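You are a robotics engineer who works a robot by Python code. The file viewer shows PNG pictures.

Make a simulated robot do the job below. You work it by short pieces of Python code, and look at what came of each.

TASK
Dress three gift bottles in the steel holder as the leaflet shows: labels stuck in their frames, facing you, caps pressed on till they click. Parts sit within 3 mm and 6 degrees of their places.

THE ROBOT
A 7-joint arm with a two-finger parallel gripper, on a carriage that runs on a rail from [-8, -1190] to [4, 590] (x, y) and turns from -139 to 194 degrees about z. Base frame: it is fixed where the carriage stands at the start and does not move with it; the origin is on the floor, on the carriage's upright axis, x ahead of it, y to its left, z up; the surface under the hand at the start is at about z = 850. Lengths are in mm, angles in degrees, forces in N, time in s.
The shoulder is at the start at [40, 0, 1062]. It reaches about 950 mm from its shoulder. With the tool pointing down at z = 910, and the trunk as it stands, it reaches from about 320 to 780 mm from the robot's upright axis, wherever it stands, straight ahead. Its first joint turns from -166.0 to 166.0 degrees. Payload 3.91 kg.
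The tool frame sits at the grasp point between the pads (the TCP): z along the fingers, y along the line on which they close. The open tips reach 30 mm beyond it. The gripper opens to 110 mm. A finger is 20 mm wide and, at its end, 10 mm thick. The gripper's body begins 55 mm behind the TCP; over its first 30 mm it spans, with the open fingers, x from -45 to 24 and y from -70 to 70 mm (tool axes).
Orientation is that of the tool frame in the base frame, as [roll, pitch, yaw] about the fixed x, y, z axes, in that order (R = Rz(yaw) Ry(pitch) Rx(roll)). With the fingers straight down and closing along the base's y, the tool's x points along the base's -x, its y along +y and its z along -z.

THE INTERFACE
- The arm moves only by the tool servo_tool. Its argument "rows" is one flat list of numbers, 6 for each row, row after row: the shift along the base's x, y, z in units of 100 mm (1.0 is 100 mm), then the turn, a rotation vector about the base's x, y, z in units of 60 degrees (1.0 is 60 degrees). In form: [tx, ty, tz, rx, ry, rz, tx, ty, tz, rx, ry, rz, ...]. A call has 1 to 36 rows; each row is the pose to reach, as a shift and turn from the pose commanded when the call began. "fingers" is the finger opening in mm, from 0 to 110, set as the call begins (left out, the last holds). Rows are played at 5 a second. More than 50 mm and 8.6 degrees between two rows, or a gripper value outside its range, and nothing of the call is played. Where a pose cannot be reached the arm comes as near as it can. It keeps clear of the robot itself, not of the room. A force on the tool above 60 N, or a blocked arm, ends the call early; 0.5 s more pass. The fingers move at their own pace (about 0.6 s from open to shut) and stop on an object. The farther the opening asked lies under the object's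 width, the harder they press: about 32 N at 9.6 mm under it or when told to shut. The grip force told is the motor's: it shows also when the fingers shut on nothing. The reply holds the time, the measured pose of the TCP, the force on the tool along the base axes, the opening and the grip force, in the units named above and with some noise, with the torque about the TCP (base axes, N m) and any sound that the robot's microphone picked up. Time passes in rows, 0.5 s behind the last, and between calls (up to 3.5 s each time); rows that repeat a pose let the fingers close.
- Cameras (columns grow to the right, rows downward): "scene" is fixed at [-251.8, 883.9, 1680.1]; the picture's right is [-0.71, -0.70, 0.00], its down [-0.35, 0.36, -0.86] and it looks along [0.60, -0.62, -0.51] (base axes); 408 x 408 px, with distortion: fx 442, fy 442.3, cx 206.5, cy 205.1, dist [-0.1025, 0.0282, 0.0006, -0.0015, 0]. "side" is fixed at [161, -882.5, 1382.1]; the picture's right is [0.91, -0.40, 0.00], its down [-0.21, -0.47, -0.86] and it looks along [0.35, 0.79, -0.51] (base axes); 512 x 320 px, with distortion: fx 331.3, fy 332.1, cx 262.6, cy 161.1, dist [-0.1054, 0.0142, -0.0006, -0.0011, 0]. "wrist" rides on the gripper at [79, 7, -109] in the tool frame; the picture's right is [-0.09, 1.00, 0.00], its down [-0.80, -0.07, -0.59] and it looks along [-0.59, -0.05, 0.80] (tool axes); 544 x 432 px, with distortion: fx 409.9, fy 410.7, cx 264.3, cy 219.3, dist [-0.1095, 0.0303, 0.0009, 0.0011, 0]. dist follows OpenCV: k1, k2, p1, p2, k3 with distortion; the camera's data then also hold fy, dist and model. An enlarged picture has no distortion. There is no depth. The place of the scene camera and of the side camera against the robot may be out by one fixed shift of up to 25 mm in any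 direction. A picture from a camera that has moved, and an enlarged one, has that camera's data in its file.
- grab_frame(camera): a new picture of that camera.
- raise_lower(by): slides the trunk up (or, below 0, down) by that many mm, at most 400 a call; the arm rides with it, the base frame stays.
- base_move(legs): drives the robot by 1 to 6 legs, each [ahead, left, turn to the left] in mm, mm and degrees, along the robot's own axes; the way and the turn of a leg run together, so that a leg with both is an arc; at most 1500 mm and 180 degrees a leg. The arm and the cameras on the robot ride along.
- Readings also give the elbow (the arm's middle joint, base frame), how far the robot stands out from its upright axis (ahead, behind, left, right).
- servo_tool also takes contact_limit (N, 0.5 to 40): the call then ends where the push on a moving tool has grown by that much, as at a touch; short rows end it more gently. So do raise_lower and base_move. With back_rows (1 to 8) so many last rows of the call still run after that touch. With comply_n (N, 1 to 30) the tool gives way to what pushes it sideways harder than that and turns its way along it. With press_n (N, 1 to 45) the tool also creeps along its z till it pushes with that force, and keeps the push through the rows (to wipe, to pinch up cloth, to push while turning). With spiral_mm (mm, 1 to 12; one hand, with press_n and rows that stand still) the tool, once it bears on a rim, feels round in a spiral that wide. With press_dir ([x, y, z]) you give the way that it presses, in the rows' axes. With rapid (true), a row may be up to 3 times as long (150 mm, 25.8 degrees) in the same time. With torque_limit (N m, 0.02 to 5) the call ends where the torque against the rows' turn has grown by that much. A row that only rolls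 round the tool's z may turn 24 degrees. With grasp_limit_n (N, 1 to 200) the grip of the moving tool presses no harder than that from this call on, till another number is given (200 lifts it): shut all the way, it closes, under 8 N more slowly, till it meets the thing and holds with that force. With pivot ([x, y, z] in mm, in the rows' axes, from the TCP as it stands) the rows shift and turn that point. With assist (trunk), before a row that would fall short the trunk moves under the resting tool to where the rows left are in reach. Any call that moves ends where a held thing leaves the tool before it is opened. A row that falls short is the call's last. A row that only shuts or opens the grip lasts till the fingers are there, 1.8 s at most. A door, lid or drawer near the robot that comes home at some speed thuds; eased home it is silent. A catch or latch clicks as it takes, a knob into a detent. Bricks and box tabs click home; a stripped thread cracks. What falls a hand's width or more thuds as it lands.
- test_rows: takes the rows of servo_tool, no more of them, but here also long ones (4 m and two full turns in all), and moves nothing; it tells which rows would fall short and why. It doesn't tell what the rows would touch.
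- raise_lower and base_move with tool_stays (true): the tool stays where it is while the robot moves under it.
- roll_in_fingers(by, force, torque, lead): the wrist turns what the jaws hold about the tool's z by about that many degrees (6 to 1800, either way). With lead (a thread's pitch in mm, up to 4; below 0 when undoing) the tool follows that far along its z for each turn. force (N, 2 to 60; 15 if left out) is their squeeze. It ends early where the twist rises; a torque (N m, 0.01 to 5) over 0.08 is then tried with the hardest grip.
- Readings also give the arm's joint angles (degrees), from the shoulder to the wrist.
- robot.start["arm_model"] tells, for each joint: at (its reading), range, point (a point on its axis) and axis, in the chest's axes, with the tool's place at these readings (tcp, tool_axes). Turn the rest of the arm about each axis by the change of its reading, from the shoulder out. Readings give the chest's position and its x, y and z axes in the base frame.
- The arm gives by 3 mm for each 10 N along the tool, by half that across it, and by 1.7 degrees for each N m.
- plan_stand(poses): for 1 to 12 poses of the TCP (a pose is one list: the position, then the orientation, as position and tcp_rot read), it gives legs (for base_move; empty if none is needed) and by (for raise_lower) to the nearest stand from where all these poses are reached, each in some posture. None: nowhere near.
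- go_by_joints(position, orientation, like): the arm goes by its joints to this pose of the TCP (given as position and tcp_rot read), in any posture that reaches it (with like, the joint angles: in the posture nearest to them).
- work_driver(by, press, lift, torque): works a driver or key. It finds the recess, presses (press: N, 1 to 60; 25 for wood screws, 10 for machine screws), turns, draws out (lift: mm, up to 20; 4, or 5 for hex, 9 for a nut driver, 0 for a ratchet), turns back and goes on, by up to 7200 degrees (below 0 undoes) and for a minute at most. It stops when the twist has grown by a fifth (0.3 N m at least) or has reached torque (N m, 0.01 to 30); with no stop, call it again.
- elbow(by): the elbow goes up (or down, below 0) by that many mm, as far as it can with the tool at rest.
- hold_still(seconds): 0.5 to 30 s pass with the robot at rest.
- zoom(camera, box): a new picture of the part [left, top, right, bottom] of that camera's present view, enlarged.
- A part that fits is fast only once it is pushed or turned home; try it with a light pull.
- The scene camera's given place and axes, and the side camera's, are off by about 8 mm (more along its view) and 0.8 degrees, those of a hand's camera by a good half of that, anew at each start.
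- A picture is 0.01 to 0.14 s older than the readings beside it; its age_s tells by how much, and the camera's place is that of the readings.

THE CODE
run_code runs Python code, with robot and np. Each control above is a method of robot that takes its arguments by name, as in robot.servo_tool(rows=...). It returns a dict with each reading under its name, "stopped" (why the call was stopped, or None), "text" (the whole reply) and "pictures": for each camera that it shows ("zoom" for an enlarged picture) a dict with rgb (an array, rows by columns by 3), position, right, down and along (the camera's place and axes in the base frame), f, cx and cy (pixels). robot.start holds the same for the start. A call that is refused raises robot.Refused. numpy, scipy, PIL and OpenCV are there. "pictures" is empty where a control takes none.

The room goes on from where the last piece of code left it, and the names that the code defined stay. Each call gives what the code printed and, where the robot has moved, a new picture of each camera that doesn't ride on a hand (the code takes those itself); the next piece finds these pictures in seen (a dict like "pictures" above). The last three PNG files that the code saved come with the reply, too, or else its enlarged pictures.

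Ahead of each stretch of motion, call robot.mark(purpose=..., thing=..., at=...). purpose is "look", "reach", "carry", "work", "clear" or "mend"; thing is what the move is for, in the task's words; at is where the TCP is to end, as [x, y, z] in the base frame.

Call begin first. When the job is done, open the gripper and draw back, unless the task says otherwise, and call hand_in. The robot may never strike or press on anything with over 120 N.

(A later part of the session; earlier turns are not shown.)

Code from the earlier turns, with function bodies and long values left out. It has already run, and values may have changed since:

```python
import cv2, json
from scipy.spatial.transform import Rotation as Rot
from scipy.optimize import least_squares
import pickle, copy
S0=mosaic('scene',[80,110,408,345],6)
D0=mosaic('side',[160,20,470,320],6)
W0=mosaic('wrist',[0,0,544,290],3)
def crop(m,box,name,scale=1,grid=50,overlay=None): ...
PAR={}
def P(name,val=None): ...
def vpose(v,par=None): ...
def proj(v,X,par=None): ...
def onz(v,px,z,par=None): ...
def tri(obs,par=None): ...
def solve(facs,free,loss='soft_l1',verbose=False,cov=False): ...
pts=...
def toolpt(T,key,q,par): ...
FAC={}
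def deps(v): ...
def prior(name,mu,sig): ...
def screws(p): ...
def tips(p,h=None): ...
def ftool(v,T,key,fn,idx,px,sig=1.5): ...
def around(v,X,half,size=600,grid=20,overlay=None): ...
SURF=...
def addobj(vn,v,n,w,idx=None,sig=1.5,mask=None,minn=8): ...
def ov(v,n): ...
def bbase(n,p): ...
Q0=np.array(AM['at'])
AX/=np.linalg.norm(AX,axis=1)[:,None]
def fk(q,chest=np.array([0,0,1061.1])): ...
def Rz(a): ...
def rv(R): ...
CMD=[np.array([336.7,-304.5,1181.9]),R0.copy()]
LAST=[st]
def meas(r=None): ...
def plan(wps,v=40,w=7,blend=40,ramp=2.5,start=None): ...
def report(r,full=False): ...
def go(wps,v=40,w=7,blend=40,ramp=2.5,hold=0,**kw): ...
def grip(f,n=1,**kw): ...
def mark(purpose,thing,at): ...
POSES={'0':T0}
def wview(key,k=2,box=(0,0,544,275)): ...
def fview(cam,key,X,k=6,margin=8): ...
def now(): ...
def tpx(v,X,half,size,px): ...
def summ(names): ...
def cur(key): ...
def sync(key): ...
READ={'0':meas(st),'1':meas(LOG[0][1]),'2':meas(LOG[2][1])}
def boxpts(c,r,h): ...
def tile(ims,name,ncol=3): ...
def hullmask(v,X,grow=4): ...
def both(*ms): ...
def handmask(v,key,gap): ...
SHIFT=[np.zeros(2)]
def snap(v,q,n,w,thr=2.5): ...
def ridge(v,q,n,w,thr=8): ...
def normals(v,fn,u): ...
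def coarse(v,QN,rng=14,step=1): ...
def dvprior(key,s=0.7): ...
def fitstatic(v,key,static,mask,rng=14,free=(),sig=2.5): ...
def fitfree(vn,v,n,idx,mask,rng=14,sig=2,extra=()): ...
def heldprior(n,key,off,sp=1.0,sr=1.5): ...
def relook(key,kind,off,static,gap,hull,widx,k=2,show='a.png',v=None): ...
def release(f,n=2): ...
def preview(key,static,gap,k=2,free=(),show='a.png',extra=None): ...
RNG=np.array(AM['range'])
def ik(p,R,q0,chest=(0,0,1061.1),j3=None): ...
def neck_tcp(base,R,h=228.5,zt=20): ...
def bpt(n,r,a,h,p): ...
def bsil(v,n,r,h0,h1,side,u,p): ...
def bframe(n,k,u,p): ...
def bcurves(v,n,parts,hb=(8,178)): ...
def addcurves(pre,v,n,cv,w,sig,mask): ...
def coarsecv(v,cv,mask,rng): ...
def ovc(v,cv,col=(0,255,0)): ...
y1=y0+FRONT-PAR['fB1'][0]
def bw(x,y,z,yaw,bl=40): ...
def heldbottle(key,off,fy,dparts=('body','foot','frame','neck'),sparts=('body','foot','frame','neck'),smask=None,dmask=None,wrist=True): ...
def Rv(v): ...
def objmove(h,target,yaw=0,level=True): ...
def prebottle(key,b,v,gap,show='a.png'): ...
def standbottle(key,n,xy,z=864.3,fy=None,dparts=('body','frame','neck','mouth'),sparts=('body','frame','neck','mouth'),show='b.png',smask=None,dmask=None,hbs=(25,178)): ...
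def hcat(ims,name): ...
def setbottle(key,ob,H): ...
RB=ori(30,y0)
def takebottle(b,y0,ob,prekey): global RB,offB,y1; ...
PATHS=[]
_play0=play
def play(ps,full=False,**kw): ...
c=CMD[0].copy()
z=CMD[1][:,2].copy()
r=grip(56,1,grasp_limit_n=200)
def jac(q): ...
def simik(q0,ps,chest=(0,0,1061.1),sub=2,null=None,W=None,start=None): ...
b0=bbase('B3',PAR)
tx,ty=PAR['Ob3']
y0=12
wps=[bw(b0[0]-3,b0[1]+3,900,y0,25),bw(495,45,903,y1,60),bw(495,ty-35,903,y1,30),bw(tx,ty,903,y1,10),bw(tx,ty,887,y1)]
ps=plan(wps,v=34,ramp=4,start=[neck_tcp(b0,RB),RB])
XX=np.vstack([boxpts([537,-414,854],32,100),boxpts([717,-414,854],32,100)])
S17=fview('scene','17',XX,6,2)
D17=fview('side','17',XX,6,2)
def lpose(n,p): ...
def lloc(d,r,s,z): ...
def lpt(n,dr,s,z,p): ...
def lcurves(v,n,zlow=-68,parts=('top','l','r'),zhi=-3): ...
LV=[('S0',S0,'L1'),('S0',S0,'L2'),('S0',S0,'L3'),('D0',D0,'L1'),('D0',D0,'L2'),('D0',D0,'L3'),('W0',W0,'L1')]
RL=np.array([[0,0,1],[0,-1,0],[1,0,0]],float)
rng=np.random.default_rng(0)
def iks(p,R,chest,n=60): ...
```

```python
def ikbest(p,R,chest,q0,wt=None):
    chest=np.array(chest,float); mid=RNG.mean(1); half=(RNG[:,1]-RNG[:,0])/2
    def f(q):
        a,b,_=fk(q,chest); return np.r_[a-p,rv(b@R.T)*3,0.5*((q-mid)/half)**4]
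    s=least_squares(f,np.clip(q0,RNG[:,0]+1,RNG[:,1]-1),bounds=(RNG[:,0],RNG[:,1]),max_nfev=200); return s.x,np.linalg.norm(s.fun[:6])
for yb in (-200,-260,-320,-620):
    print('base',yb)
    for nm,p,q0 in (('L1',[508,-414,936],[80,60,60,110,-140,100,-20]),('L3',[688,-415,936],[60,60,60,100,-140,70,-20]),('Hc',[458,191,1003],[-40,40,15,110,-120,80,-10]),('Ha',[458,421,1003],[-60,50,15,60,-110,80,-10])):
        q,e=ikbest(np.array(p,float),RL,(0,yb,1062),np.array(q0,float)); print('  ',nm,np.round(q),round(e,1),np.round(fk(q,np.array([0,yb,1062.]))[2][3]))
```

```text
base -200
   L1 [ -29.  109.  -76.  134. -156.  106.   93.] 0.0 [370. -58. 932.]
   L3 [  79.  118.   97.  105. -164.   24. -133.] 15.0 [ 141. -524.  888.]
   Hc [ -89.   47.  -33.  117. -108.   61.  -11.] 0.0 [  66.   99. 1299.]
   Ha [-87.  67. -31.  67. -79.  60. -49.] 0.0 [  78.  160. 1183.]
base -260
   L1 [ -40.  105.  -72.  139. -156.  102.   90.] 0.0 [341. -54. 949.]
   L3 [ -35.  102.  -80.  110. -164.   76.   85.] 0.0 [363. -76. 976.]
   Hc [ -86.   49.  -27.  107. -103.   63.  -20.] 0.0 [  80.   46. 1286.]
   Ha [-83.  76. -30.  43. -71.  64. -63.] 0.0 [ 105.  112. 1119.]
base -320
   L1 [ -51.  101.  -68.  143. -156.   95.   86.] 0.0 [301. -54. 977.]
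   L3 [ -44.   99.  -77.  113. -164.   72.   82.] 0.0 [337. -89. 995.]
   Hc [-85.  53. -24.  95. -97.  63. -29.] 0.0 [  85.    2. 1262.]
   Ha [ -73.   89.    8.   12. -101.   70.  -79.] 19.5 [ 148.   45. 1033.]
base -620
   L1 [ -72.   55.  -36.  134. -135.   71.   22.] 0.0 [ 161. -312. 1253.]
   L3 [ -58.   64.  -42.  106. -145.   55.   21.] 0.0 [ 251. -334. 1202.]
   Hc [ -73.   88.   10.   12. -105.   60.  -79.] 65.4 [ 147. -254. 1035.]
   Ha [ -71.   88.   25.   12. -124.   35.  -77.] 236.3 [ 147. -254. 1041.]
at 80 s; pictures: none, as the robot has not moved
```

```python
def toolspheres(gap):
    S=[]
    for s in(-1,1):
        for z in np.arange(25,-50,-8):
            for x in(-5,5): S.append([x,s*(gap/2+(5 if z>5 else 7)),z,5.3 if z>5 else 7.5])
    for x in(-15,0,15):
        for y in np.arange(-48,49,12):
            for z in(-64,-78,-94): S.append([x,y,z,10.5])
    for y in(-18,0,18):
        for z in(-74,-90,-100): S.append([-35,y,z,11])
    for z in(-135,-160,-185): S.append([0,0,z,46])
    for a in np.arange(0,360,30): S.append([33*np.cos(np.radians(a)),33*np.sin(np.radians(a)),-112,12])
    S+= [[88,8,-121,26],[60,4,-122,12],[80,8,-148,8]]
    return np.array(S,float)
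def armspheres(q,chest,gap):
    p,R,pt=fk(q,np.array(chest,float)); S=toolspheres(gap); out=[np.c_[S[:,:3]@R.T+p,S[:,3]]]; tags=['hand']*len(S)
    for a,b,r,n,tg in((pt[1],pt[3],60,7,'upper'),(pt[3],pt[4],62,3,'elbow'),(pt[4],pt[5],50,7,'fore')):
        out.append(np.c_[np.linspace(a,b,n),np.full(n,r)]); tags+=[tg]*n
    return np.vstack(out),tags
def dbox(X,lo,hi): d=np.maximum(np.array(lo)-X,X-np.array(hi)); return np.linalg.norm(np.maximum(d,0),axis=1)+np.minimum(d.max(1),0)
def dcyl(X,c,r,z0,z1):
    d=np.c_[np.hypot(X[:,0]-c[0],X[:,1]-c[1])-r,np.maximum(z0-X[:,2],X[:,2]-z1)]; return np.linalg.norm(np.maximum(d,0),axis=1)+np.minimum(d.max(1),0)
OBS={'bench':lambda X:dbox(X,[347,-1800,700],[935,590,854]),'shelf':lambda X:dbox(X,[685,-1400,1358],[935,700,1420]),'wall':lambda X:935-X[:,0],
 'rail':lambda X:dbox(X,[565,127,962],[576,485,987]),'postR':lambda X:dbox(X,[565,127,850],[575,138,987]),'holder':lambda X:dbox(X,[466,127,850],[577,485,868]),
 'next':lambda X:dbox(X,[370,-1400,850],[930,-575,900]),'next2':lambda X:dbox(X,[690,-720,850],[780,-585,1075]),
 'leaflet':lambda X:np.maximum(np.maximum(95-X[:,1],X[:,1]-510),np.maximum(-((X[:,0]-722)*0.873-(X[:,2]-850)*0.487),X[:,2]-1116))}
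for n in ('Ba','Bb','Bc'):
    OBS[n]=lambda X,n=n:np.minimum(dcyl(X,PAR['x_'+n],40,860,1052),np.minimum(dcyl(X,PAR['x_'+n],27,860,1058),dcyl(X,PAR['x_'+n],15,860,1106)))
for n,r,h in [('P1',12.5,27),('P2',12.5,27),('P3',12.5,27),('C1',20,34),('C2',20,34),('C3',20,34),('K1',30,22),('K2',30,22),('K3',30,22),('R1',20.5,12.3),('R2',20.5,12.3),('R3',20.5,12.3)]:
    OBS[n]=lambda X,n=n,r=r,h=h:dcyl(X,PAR[n],r,850,PAR['zs'][SURF[n]]+h)
for i in (1,2,3):
    c=PAR['x_L%d'%i][:3].copy()
    OBS['L%d'%i]=lambda X,c=c:dbox(X,[c[0]-7,c[1]-23,850],[c[0]+1.2,c[1]+23,950.4]); OBS['stand%d'%i]=lambda X,c=c:dbox(X,[c[0]-12,c[1]-29,850],[c[0]+6,c[1]+29,877])
# tray rim
for v,px in ((S0,(1075,962)),(S0,(1640,580)),(S0,(562,675)),(D0,(1703,1265))): print('tray corner',onz(v,px,868)[0])
print(tri([(S0,(1075,962)),(D0,(319,825))]),tri([(S0,(1640,579)),(D0,(800,1596))]))
def clear(qs,chest,gap,skip=(),top=4):
    res={}
    for i,q in enumerate(qs):
        S,tags=armspheres(q,chest,gap)
        for n,f in OBS.items():
            if n in skip: continue
            d=f(S[:,:3])-S[:,3]; j=d.argmin()
            if n not in res or d[j]<res[n][0]: res[n]=(round(float(d[j])),i,tags[j])
    return sorted(res.items(),key=lambda a:a[1][0])[:top]
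def chest(): 
    c=np.array(LAST[0]['chest position'],float); return c
def dry(wps,gap,skip=(),q0=None,ch=None,start=None,ps=None,every=6,**kw):
    ps=ps or plan(wps,start=start,**kw); ch=chest() if ch is None else ch
    qs=simik(LAST[0]['joint angles'] if q0 is None else q0,ps,ch)
    err=max(np.linalg.norm(fk(q,np.array(ch,float))[0]-p) for q,(p,R) in zip(qs,ps))
    print('rows',len(ps),'maxerr',round(err,1),'max dq',np.round(np.abs(np.diff(qs,axis=0)).max(0)) if len(qs)>1 else 0,'margin',round(float(np.minimum(qs-RNG[:,0],RNG[:,1]-qs).min()),1))
    for q in list(qs[::every])+[qs[-1]]: print('   ',np.round(q).astype(int),np.round(fk(q,np.array(ch,float))[2][3]).astype(int))
    print('  clear',clear(qs,ch,gap,skip)); return qs
c=CMD[0].copy(); z=CMD[1][:,2].copy()
ax=np.array([1,0,-1.])/np.sqrt(2)
for sgn in (1,-1):
    Ra=CMD[1]; d=rv(RL@Ra.T); print(d,np.linalg.norm(d)); a=d/np.linalg.norm(d); ang=np.linalg.norm(d)
    if np.sign(a[0])!=sgn: a=-a; ang=360-ang
    wps=[(c-55*z,Ra,25),([440,215,1190],Rv(a*ang*.3)@Ra,60),([400,260,1150],Rv(a*ang*.65)@Ra,60),([400,280,1010],RL)]
    dry(wps,56,v=45,w=8)
```

```text
tray corner [394.51  44.65 868.  ]
tray corner [ 391.86 -507.65  868.  ]
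tray corner [785.81  44.84 868.  ]
tray corner [ 783.13 -497.58  868.  ]
(array([389.75,  51.03, 874.15]), [0.09, 0.09]) (array([ 387.49, -499.19,  873.33]), [0.65, 0.65])
[-155.21   -1.55   89.37] 179.1061926653705
rows 27 maxerr 36.7 max dq [ 7. 14.  7.  3. 15.  7. 21.] margin 0.0
    [ 84 -26  95 113  29  37  -2] [  60  173 1403]
    [ 53 -21  63 120  46  39  11] [  -7  119 1423]
    [ 32 -23  50 137 103  27   0] [ -51   93 1422]
    [ 51 -45  79 147 164  43   7] [ -99  230 1335]
    [ 51 -84  94 143 164  19 102] [-166  320 1100]
    [ 51 -84  95 140 164  13 113] [-169  318 1099]
  clear [('Bc', (12, 0, 'hand')), ('Bb', (53, 0, 'hand')), ('Ba', (99, 26, 'hand')), ('rail', (111, 0, 'hand'))]
[-155.21   -1.55   89.37] 179.1061926653705
rows 27 maxerr 16.2 max dq [7. 6. 7. 2. 8. 7. 9.] margin 0.0
    [ 84 -26  95 113  29  37  -2] [  60  173 1403]
    [ 66 -35  81 110   9  49 -10] [ -13  210 1378]
    [ 58 -47  83 115 -10  43 -25] [ -74  255 1324]
    [ 53 -64  88 127 -28  26 -35] [-136  293 1234]
    [ 51 -84  93 139 -33 -10 -42] [-167  319 1101]
    [ 51 -84  95 140 -18 -13 -60] [-169  318 1100]
  clear [('Bc', (12, 0, 'hand')), ('Bb', (47, 22, 'hand')), ('Ba', (98, 26, 'hand')), ('rail', (111, 0, 'hand'))]
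at 80 s; pictures: none, as the robot has not moved
```

```python
OBS['trayF']=lambda X:dbox(X,[384,-505,850],[392,55,875]); OBS['trayL']=lambda X:dbox(X,[386,48,850],[790,55,875])
wps=[(c-55*z,CMD[1],25),(np.array([450,205,1190.]),CMD[1])]
qs=dry(wps,56); q1=qs[-1]
YB=-700
for rel,j3 in ((286,-20),(286,0),(286,15)):
    ch=np.array([0,YB,1062.]); pt=np.array([430,-414,1040.])
    q2,e=ik(pt,RL,np.array([-50,37,5,131,-125,85,-12.]),ch,j3)
    qs=np.linspace(q1,q2,30); P_=np.array([fk(q,ch)[0] for q in qs]); 
    d=P_[-1]-P_[0]; dev=np.linalg.norm(np.cross(P_-P_[0],d/np.linalg.norm(d)),axis=1).max()
    print(np.round(q2),e,'dev',dev,'minz',P_[:,2].min(),clear(qs,ch,56)); print(np.round(P_[::5]).tolist())
    # then on to the three picks and a placing
    for L in (1,3):
        x=PAR['x_L%d'%L][0]-28.4
        dry([([x-40,-414,945],RL,20),([x,-414,936],RL)],56,skip=('L1','L2','L3'),q0=q2,ch=ch,start=[pt,RL],every=50)
```

```text
rows 6 maxerr 0.0 max dq [8. 1. 7. 0. 2. 4. 2.] margin 33.8
    [ 85 -26  96 113  29  37  -2] [  62  173 1403]
    [ 60 -28  72 112  25  49   3] [ -11  163 1405]
  clear [('Bc', (12, 0, 'hand')), ('Bb', (51, 0, 'hand')), ('rail', (108, 0, 'hand')), ('postR', (110, 0, 'hand'))]
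[ -75.   30.  -20.  137. -120.   74.   -7.] 1.3090053927118934e-13 dev 143.83102066407463 minz 1040.0 [('L1', (101, 27, 'hand')), ('trayF', (122, 29, 'hand')), ('next', (125, 23, 'hand')), ('P2', (134, 27, 'hand'))]
[[450.0, -496.0, 1189.0], [411.0, -548.0, 1184.0], [406.0, -592.0, 1147.0], [423.0, -608.0, 1102.0], [448.0, -581.0, 1069.0], [457.0, -504.0, 1051.0]]
rows 7 maxerr 0.0 max dq [2. 5. 1. 3. 2. 1. 4.] margin 10.2
    [ -75   31  -20  137 -120   74   -7] [ 111 -485 1370]
    [ -66   51  -21  125 -127   74    5] [ 180 -416 1276]
  clear [('trayF', (16, 6, 'hand')), ('C1', (27, 6, 'hand')), ('bench', (36, 6, 'hand')), ('C2', (37, 6, 'hand'))]
rows 10 maxerr 0.0 max dq [3. 4. 1. 6. 3. 3. 2.] margin 10.6
    [ -75   31  -20  136 -121   74   -7] [ 112 -487 1371]
    [ -51   59  -25   98 -137   58    0] [ 268 -441 1225]
  clear [('P3', (9, 9, 'hand')), ('stand1', (13, 9, 'hand')), ('stand2', (13, 9, 'hand')), ('C2', (18, 9, 'fore'))]
[ -57.   28.    0.  137. -122.   82.  -12.] 1.4116690511265006e-13 dev 144.40566334639126 minz 1040.0 [('L1', (106, 28, 'hand')), ('trayF', (122, 29, 'hand')), ('P2', (137, 29, 'hand')), ('bench', (140, 29, 'hand'))]
[[450.0, -496.0, 1189.0], [408.0, -547.0, 1177.0], [398.0, -595.0, 1147.0], [416.0, -615.0, 1115.0], [445.0, -588.0, 1089.0], [457.0, -507.0, 1065.0]]
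rows 7 maxerr 0.0 max dq [2. 5. 1. 3. 2. 1. 3.] margin 10.2
    [ -57   29    0  137 -122   82  -12] [ 160 -516 1375]
    [ -51   48   -4  125 -131   83   -3] [ 235 -462 1288]
  clear [('trayF', (16, 6, 'hand')), ('C1', (27, 6, 'hand')), ('bench', (36, 6, 'hand')), ('C2', (37, 6, 'hand'))]
rows 10 maxerr 0.0 max dq [3. 4. 2. 6. 4. 3. 1.] margin 10.6
    [ -57   29    0  136 -123   82  -12] [ 160 -519 1376]
    [ -40   56   -9   98 -141   65  -10] [ 304 -489 1241]
  clear [('P3', (9, 9, 'hand')), ('stand1', (13, 9, 'hand')), ('stand2', (13, 9, 'hand')), ('C2', (18, 9, 'fore'))]
[ -43.   29.   15.  137. -124.   88.  -16.] 3.5484638020863444e-12 dev 147.42843755703143 minz 1039.9999999999977 [('L1', (107, 28, 'hand')), ('trayF', (122, 29, 'hand')), ('P2', (137, 29, 'hand')), ('bench', (140, 29, 'hand'))]
[[450.0, -496.0, 1189.0], [406.0, -548.0, 1171.0], [394.0, -597.0, 1143.0], [412.0, -619.0, 1118.0], [444.0, -592.0, 1096.0], [458.0, -508.0, 1071.0]]
rows 7 maxerr 0.0 max dq [1. 5. 2. 3. 3. 2. 3.] margin 10.2
    [ -43   30   15  137 -124   88  -16] [ 195 -540 1372]
    [ -40   48    8  125 -135   90   -9] [ 274 -498 1287]
  clear [('trayF', (16, 6, 'hand')), ('C1', (27, 6, 'hand')), ('bench', (36, 6, 'hand')), ('C2', (37, 6, 'hand'))]
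rows 10 maxerr 0.0 max dq [2. 4. 2. 6. 4. 3. 1.] margin 10.6
    [ -43   30   15  136 -125   88  -16] [ 195 -542 1373]
    [ -30   56    3   98 -145   70  -17] [ 329 -529 1243]
  clear [('P3', (9, 9, 'hand')), ('stand1', (13, 9, 'hand')), ('stand2', (13, 9, 'hand')), ('C2', (18, 9, 'fore'))]
at 80 s; pictures: none, as the robot has not moved
```

```python
def after(r):
    LAST[0]=r; m=meas(r); n=now(); CMD[:]=[0.6*m[0]+0.4*n[0],Rot.from_matrix([m[1],n[1]]).mean().as_matrix()]; report(r); print('   base',r['robot x, y, heading'],'chest',r['chest position']); return r
go([(c-55*z,CMD[1],25),(np.array([450,215,1190.]),CMD[1])],v=40)
YB=-745
pt=np.array([435,-414,1030.])
mark('reach','label',[508,-414,936])
after(robot.base_move(legs=[[0,float(YB-LAST[0]['robot x, y, heading'][1]),0]]))
ch=chest(); q1=np.array(LAST[0]['joint angles'])
q2,e=ik(pt,RL,np.array([-50,37,5,131,-125,85,-12.]),ch,-5)
qs=np.linspace(q1,q2,30); P_=np.array([fk(q,ch)[0] for q in qs]); d=P_[-1]-P_[0]
print(np.round(q2),e,'dev',np.linalg.norm(np.cross(P_-P_[0],d/np.linalg.norm(d)),axis=1).max(),'minz',P_[:,2].min(),clear(qs,ch,56))
print(Rot.from_matrix(RL).as_euler('xyz',degrees=True))
```

```text
t 82.6 pos [ 452.9  216.1 1190.7] err [2.9 1.1 0.7] [-0.06 -0.17 -0.1 ] F [-1.0, 1.0, 0.0] M [-0.01, -0.05, 0.0] gap 56.3 grip 0.1 q [52, -15, 75, 110, 3, 46, 23] stop None
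   extra {"joints allow a turn about the tool's z of": [0.0, -210.0]}
t 86.7 pos [ 445.5 -524.  1193.4] err [0.36 0.13 0.79] [ 0.01 -0.02 -0.05] F [0.3, 0.4, -0.2] M [-0.03, 0.03, 0.01] gap 56.3 grip 0.1 q [52, -15, 75, 110, 3, 46, 23] stop None
   base [-6.5, -741.2, 0.6] chest [-5.1, -742.1, 1062.6]
[ -64.   33.   -5.  130. -119.   79.  -14.] 1.5622064199187028e-13 dev 112.0187818180965 minz 1030.0 [('L1', (91, 27, 'hand')), ('trayF', (111, 29, 'hand')), ('next', (121, 23, 'hand')), ('P2', (127, 28, 'hand'))]
[180. -90.   0.]
at 87 s; pictures: scene, side
```

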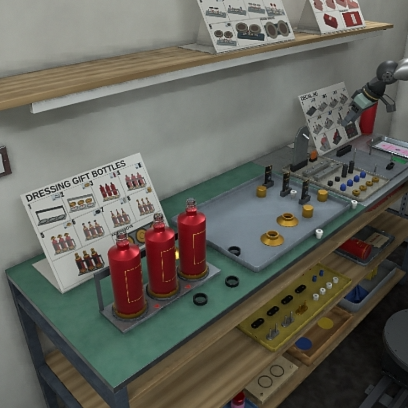

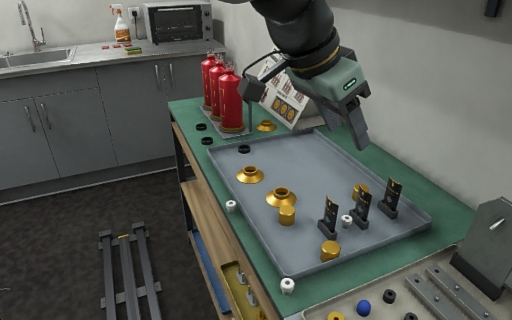

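```python
r=after(robot.go_by_joints(position=pt.tolist(),orientation=[180.,-90.,-0.45],like=[float(x) for x in q2]))
RLy=Rz(-0.45)@RL; CMD[0]=0.5*(CMD[0]+pt); print(rv(CMD[1]@RLy.T)); CMD[1]=RLy.copy()
DZ=14.0; PRO=1.5
def labtcp(L,p=PRO): o=PAR['x_'+L][:3]; return o+Rz(PAR['x_'+L][5])@np.array([p-30,0,-DZ])
g=labtcp('L1')
wps=[(g+[-45,0,10],RLy,25),(g+[-9,0,0],RLy)]
dry(wps,56,skip=('L1',),v=25)
```

```text
t 91.5 pos [ 435.2 -415.1 1030.5] err [ 0.01 -0.34  1.03] [-0.04 -0.04 -0.09] F [-0.5, -0.2, -0.5] M [-0.03, 0.0, -0.02] gap 56.3 grip 0.0 q [-63, 33, -4, 129, -118, 79, -14] stop None
   base [-6.6, -741.6, 0.6] chest [-4.9, -742.5, 1062.2]
[ 0.11  0.11 -0.26]
rows 8 maxerr 0.0 max dq [1. 3. 1. 2. 2. 1. 2.] margin 17.7
    [ -63   34   -5  129 -118   79  -14] [ 147 -528 1358]
    [ -58   49   -7  120 -125   79   -6] [ 202 -479 1282]
    [ -58   49   -7  120 -125   79   -6] [ 204 -479 1281]
  clear [('trayF', (16, 7, 'hand')), ('C1', (30, 7, 'hand')), ('bench', (36, 7, 'hand')), ('C2', (37, 7, 'hand'))]
at 91 s; pictures: scene, side
```

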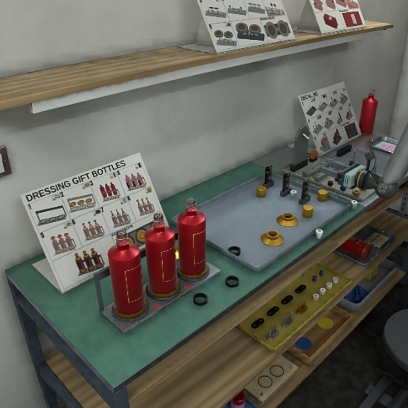

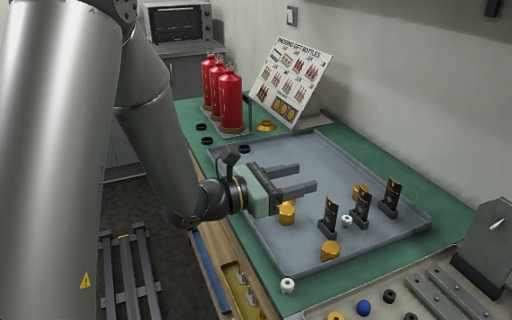

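```python
W18=wview('18',3)
T=POSES['18']; hand=toolpt(T,None,[[24,-60,-70],[24,60,-70],[0,-40,35],[0,40,35],[-24,60,-70],[-24,-60,-70]],PAR)
S18=fview('scene','18',hand,6,2); D18=fview('side','18',hand,6,2)
o=sum([ov(W18,n) for n in ('P3','C3')],[])+sum([ovc(W18,lcurves(W18,n)) for n in ('L1','L2','L3')],[])
crop(W18,[0,0,3000,3000],'a.png',1,100,o)
tq=lambda gap:(lambda p:tips(p,p['tg'][6]-55.05+gap/2))
ims=[]
for v,hf in ((S18,90),(D18,230)):
    o=[(proj(v,toolpt(T,'18',np.vstack([screws(PAR),tq(56.3)(PAR)]),PAR)),(0,255,255))]
    ims.append(around(v,toolpt(T,'18',[0,0,-20],PAR),hf,900,20,o))
tile(ims,'b.png',2)
```

```text
at 91 s; pictures: a.png, b.png
```

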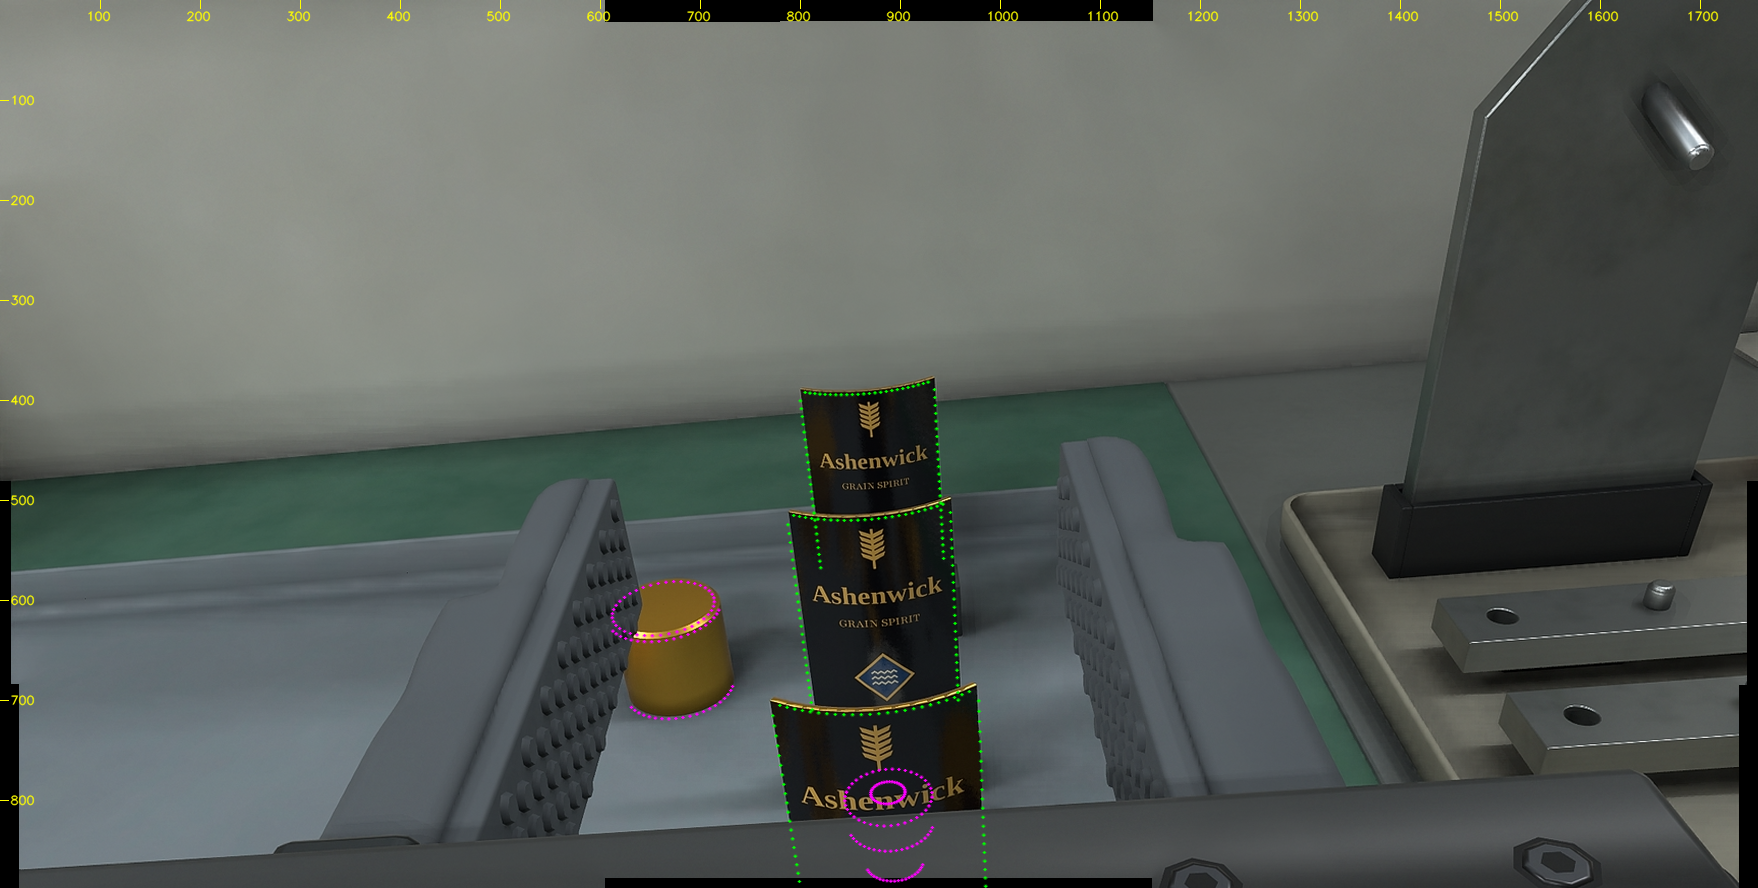

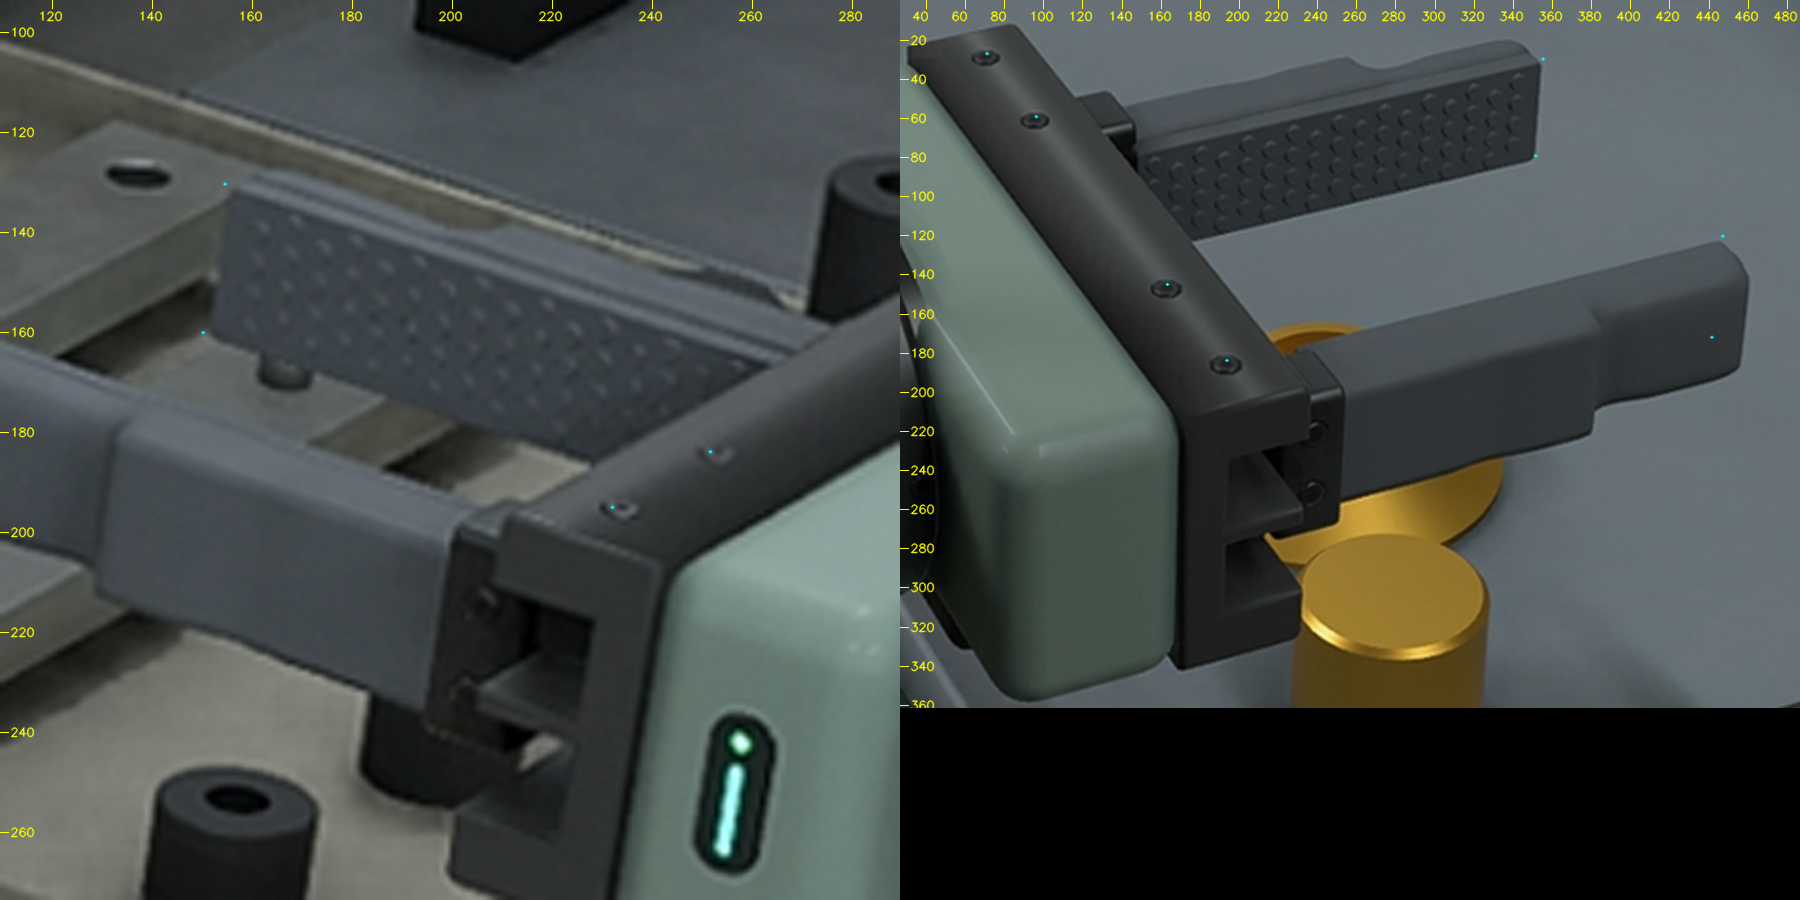

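```python
def addhand(key,v,vn,hf,size,sc=None,tp=None,gap=None,X=None):
    T=POSES[key]; X=X if X is not None else toolpt(T,key,[0,0,-20],PAR)
    if sc: FAC['hs_'+vn]=ftool(v,T,key,screws,list(sc),tpx(v,X,hf,size,list(sc.values())),1.0)
    if tp: FAC['ht_'+vn]=ftool(v,T,key,tq(gap),list(tp),tpx(v,X,hf,size,list(tp.values())),1.5)
addhand('18',D18,'D18',230,900,{0:(85,58),1:(134,121),2:(266,289),3:(325,364)},{0:(641,62),1:(634,161)},56.3)
addhand('18',S18,'S18',90,900,{0:(618,508),1:(715,453)},{2:(232,184),3:(210,333)},56.3)
def labelmask(v,n): return hullmask(v,np.vstack([lpt(n,0,np.linspace(-1,1,9),z,PAR) for z in(0,-96)]),5)
def fitlabels(key,v,ns,gap,free=(),static=None,rng=10,sig=2.0):
    m=handmask(v,key,gap); ms={}; cvs={}
    for i,n in enumerate(ns): ms[n]=both(m,*[labelmask(v,k) for k in ns[:i]]); cvs[n]=lcurves(v,n)
    QN=[]
    for n in ns:
        for tag,fn,u,fd,names in cvs[n]:
            q,nn=normals(v,lambda u:fn(u,PAR),u); k=ms[n](q)
            if tag!='top': QN.append((q[k],nn[k]))
    SHIFT[0]=np.array([coarse(v,QN,rng)[0],0])
    for w in (9,4,3):
        for n in ns: addcurves('l_W%s_%s'%(key,n),v,n,cvs[n],w,sig,ms[n])
        for s,i in (static or {}).items(): addobj('W'+key,v,s,min(w,4),i,2.5,both(m,*[labelmask(v,k) for k in ns]))
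        SHIFT[0]=np.zeros(2); solve(list(FAC.values()),['dv_'+key]+(list(free) if w<9 else []))
    c=cur(key); print('vis-read',c[0]-READ[key][0],'vis-cmd',c[0]-CMD[0],rv(c[1]@CMD[1].T))
solve(list(FAC.values()),['dv_18'])
fitlabels('18',W18,['L1','L2','L3'],56.3,['x_L1','x_L2','x_L3','dL'],{'C3':[0,2]}); sync('18')
g=labtcp('L1')
go([(g+[-45,0,10],RLy,25),(g+[-9,0,0],RLy)],v=25,hold=1)
W19=wview('19',4,(130,20,420,260))
fitlabels('19',W19,['L1'],56.3,[])
o=sum([ovc(W19,lcurves(W19,n)) for n in ('L1',)],[])+[(proj(W19,toolpt(POSES['19'],'19',tq(56.3)(PAR),PAR)),(0,255,255))]
crop(W19,[0,0,3000,3000],'a.png',1.3,100,o)
T=POSES['19']; hand=toolpt(T,None,[[24,-60,-70],[24,60,-70],[-20,-40,50],[20,40,50],[-24,60,-70],[-24,-60,-70]],PAR)
S19=fview('scene','19',hand,6,2); D19=fview('side','19',hand,6,2); X19=toolpt(T,'19',[0,0,-15],PAR)
tile([around(v,X19,hf,940,20,[(proj(v,toolpt(T,'19',np.vstack([screws(PAR),tq(56.3)(PAR)]),PAR)),(0,255,255))]) for v,hf in ((S19,110),(D19,190))],'b.png',2)
```

```text
vis-read [-0.54  0.18 -1.33] vis-cmd [-0.43 -0.54 -0.57] [ 0.22  0.18 -0.18]
sync [-0.43 -0.54 -0.57] [ 0.22  0.18 -0.18]
t 93.3 pos [ 498.3 -412.6  937.5] err [-0.89  1.2   1.08] [ 0.34  0.22 -0.15] F [-0.1, 0.0, 0.0] M [-0.02, -0.01, -0.01] gap 56.3 grip 0.1 q [-58, 49, -7, 119, -124, 79, -6] stop None
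   extra {"joints allow a turn about the tool's z of": [220.0, -190.0]}
vis-read [ 0.21 -1.19 -0.78] vis-cmd [-0.68  0.01  0.3 ] [ 0.27  0.18 -0.17]
at 93 s; pictures: scene, side, a.png, b.png
```

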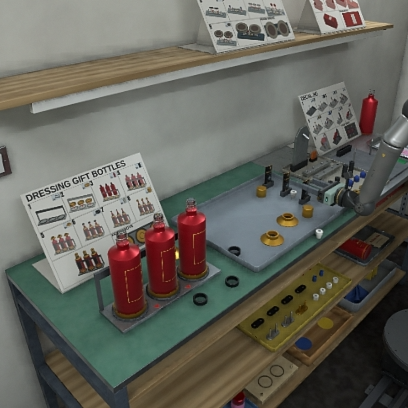

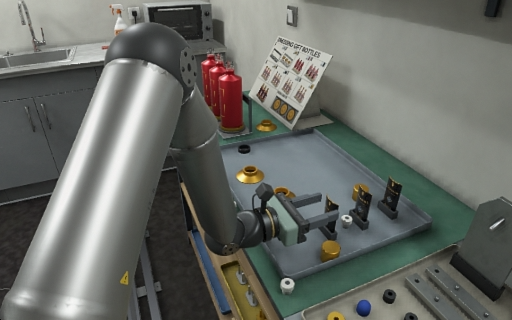

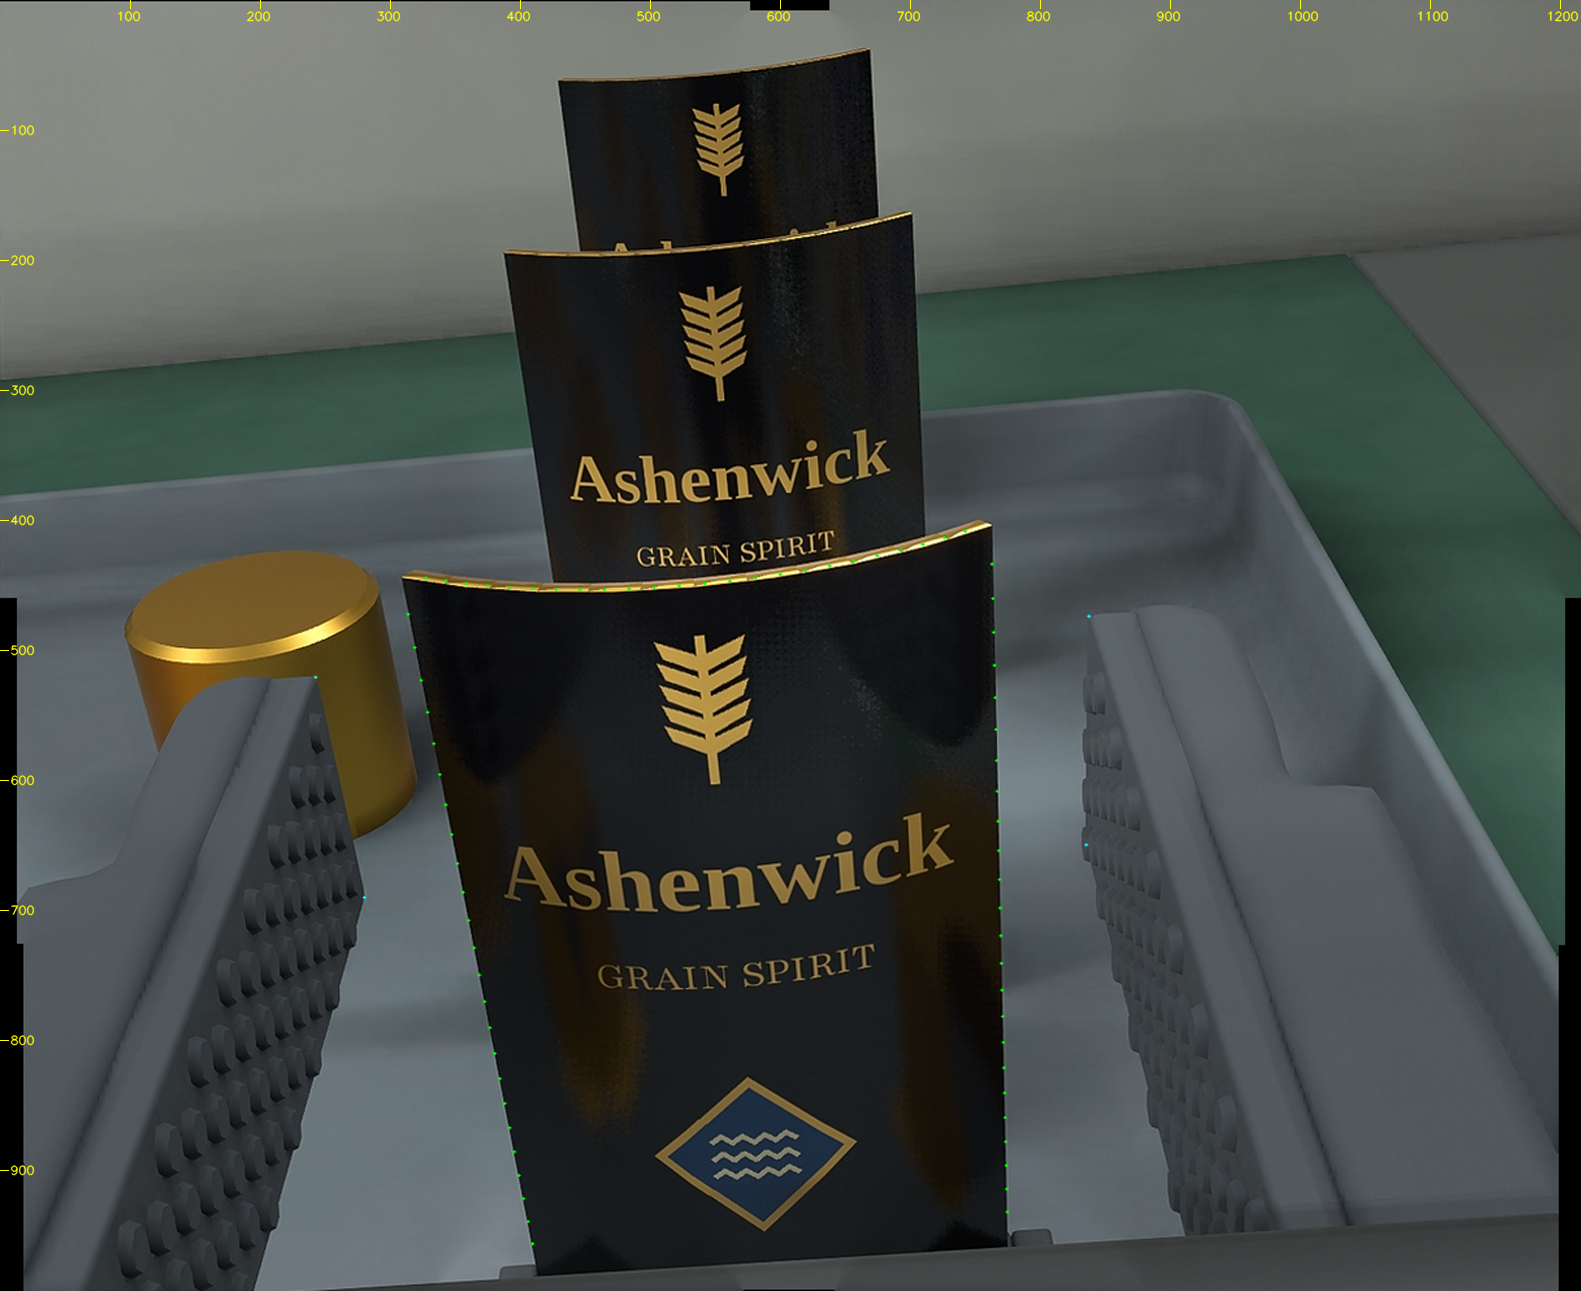

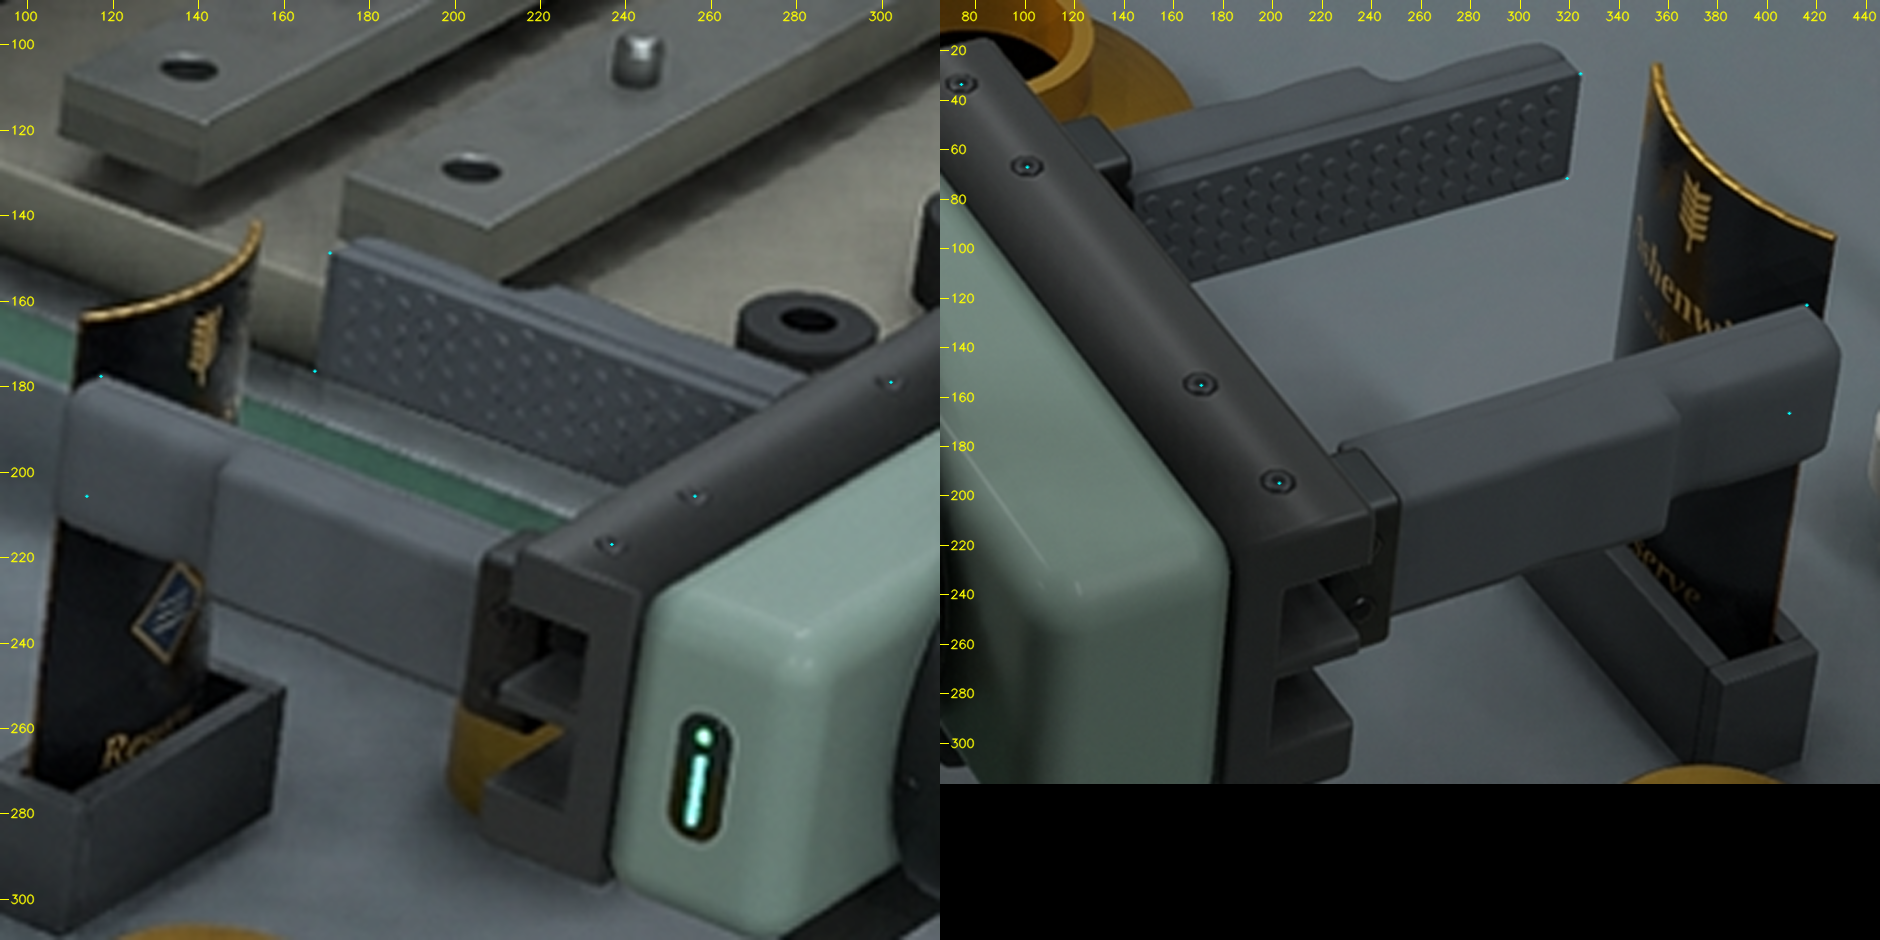

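```python
addhand('19',D19,'D19',190,940,{0:(21,83.5),1:(86,166),2:(260,384),3:(338,481.5)},{0:(641,73),1:(627,179)},56.3,X19)
addhand('19',S19,'S19',110,940,{0:(612,544),1:(695,496),2:(889,381)},{2:(331,254),3:(316,371)},56.3,X19)
FAC['wt19']=ftool(W19,POSES['19'],'19',tq(56.3),[0,1,2],(np.array([(317,677),(365,897),(1088,616)])+.5)/1.3-.5,2.0)
fitlabels('19',W19,['L1','L2','L3'],56.3,['x_L1','x_L2','x_L3','dL'],{'C3':[0]})
for vn,v in (('S19',S19),('D19',D19)): addcurves('l_%s_L1'%vn,v,'L1',lcurves(v,'L1'),3,1.2,handmask(v,'19',56.3))
sd=solve(list(FAC.values()),list(PAR),verbose=True,cov=True)
summ(['cam_wrist','tg','dL','x_L1','x_L2','x_L3','zs'])
def labrel(key,n):
    c=cur(key); X=np.vstack([lpt(n,0,np.array([s*1.]),z,PAR) for s in(1,-1) for z in(-4,-24)]); q=(X-c[0])@c[1]
    print('edge points in tool frame (x,y), overlap',[(round(a[0],2),round(a[1],2),round(30-a[2],2)) for a in q.tolist()]); return q
labrel('19','L1'); sync('19')
for k in FAC:
    if k.startswith(('hs_','ht_','wt19')): print(k,FAC[k][0](PAR))
```

```text
vis-read [ 0.2  -1.15 -0.74] vis-cmd [-0.69  0.05  0.34] [ 0.33  0.18 -0.17]
cost 744.6 n 12204 rms 0.37
cam_wrist [ 2.05  6.32 -5.66  0.34 -0.35 -0.22] [0.09 0.2  0.27 0.04 0.04 0.03]
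tg [ 23.37 -64.33  45.94  25.19   9.72  29.87  55.85] [0.16 0.29 0.1  0.07 0.08 0.27 0.11]
dL [41.37 22.77  1.38 96.28] [0.49 0.03 0.16 0.12]
x_L1 [ 536.75 -414.05  950.59    0.05   -0.27   -0.22] [0.34 0.31 0.29 0.08 0.14 0.18]
x_L2 [ 626.73 -414.52  950.6     0.12   -0.25   -0.53] [0.35 0.32 0.29 0.12 0.18 0.22]
x_L3 [ 716.8  -415.06  950.6     0.03   -0.03   -0.67] [0.37 0.33 0.29 0.15 0.21 0.25]
zs [850.42 854.32 861.99 862.58] [0.28 0.28 0.29 0.29]
edge points in tool frame (x,y), overlap [(9.65, -22.83, -8.07), (-10.35, -22.75, -8.22), (9.85, 22.71, -8.4), (-10.15, 22.8, -8.56)]
sync [-0.68  0.18  0.54] [ 0.31  0.18 -0.2 ]
hs_D18 [-0.11 -0.19  0.05 -0.12 -0.29 -0.02 -0.02  0.6 ]
ht_D18 [-0.19  0.42 -0.39 -0.36]
hs_S18 [0.01 0.1  0.1  0.07]
ht_S18 [-0.55  0.51 -0.53  0.46]
hs_D19 [-0.21  0.1   0.12  0.19 -0.02  0.28 -0.08  0.43]
ht_D19 [-0.4   0.15 -0.22 -0.27]
hs_S19 [-0.07 -0.29 -0.09 -0.31  0.37  0.02]
ht_S19 [-0.25 -0.27 -0.29 -0.09]
wt19 [-0.36 -0.15 -0.06 -0.04  0.05 -0.19]
at 93 s; pictures: none, as the robot has not moved
```

```python
CMD[1]=cur('19')[1]
Rg=Rv([0,-0.15,-0.3])@RL
def labtcp(L,p): o,R=lpose(L,PAR); return o+R@np.array([p-30,0,-DZ])
g=labtcp('L1',1.7)
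go([(g,Rg)],v=5,w=1,ramp=1.5,hold=1,fingers=52)
W20=wview('20',4,(150,20,400,260))
fitlabels('20',W20,['L1','L2','L3'],52,[]); labrel('20','L1')
crop(W20,[0,0,3000,3000],'a.png',1,100,ovc(W20,lcurves(W20,'L1')))
```

```text
t 94.4 pos [ 511.2 -414.   936.4] err [ 2.68 -0.08 -0.05] [-0.19 -0.08 -0.  ] F [0.1, 0.6, -0.1] M [0.0, 0.04, -0.01] gap 52.0 grip 0.0 q [-57, 50, -8, 118, -126, 78, -6] stop None
   extra {"joints allow a turn about the tool's z of": [220.0, -200.0]}
vis-read [-1.46 -0.34  0.34] vis-cmd [ 1.22 -0.42  0.28] [-0.14 -0.02  0.14]
edge points in tool frame (x,y), overlap [(9.85, -23.12, 2.91), (-10.15, -23.19, 2.88), (9.69, 22.42, 2.96), (-10.31, 22.35, 2.93)]
at 94 s; pictures: scene, side, a.png
```

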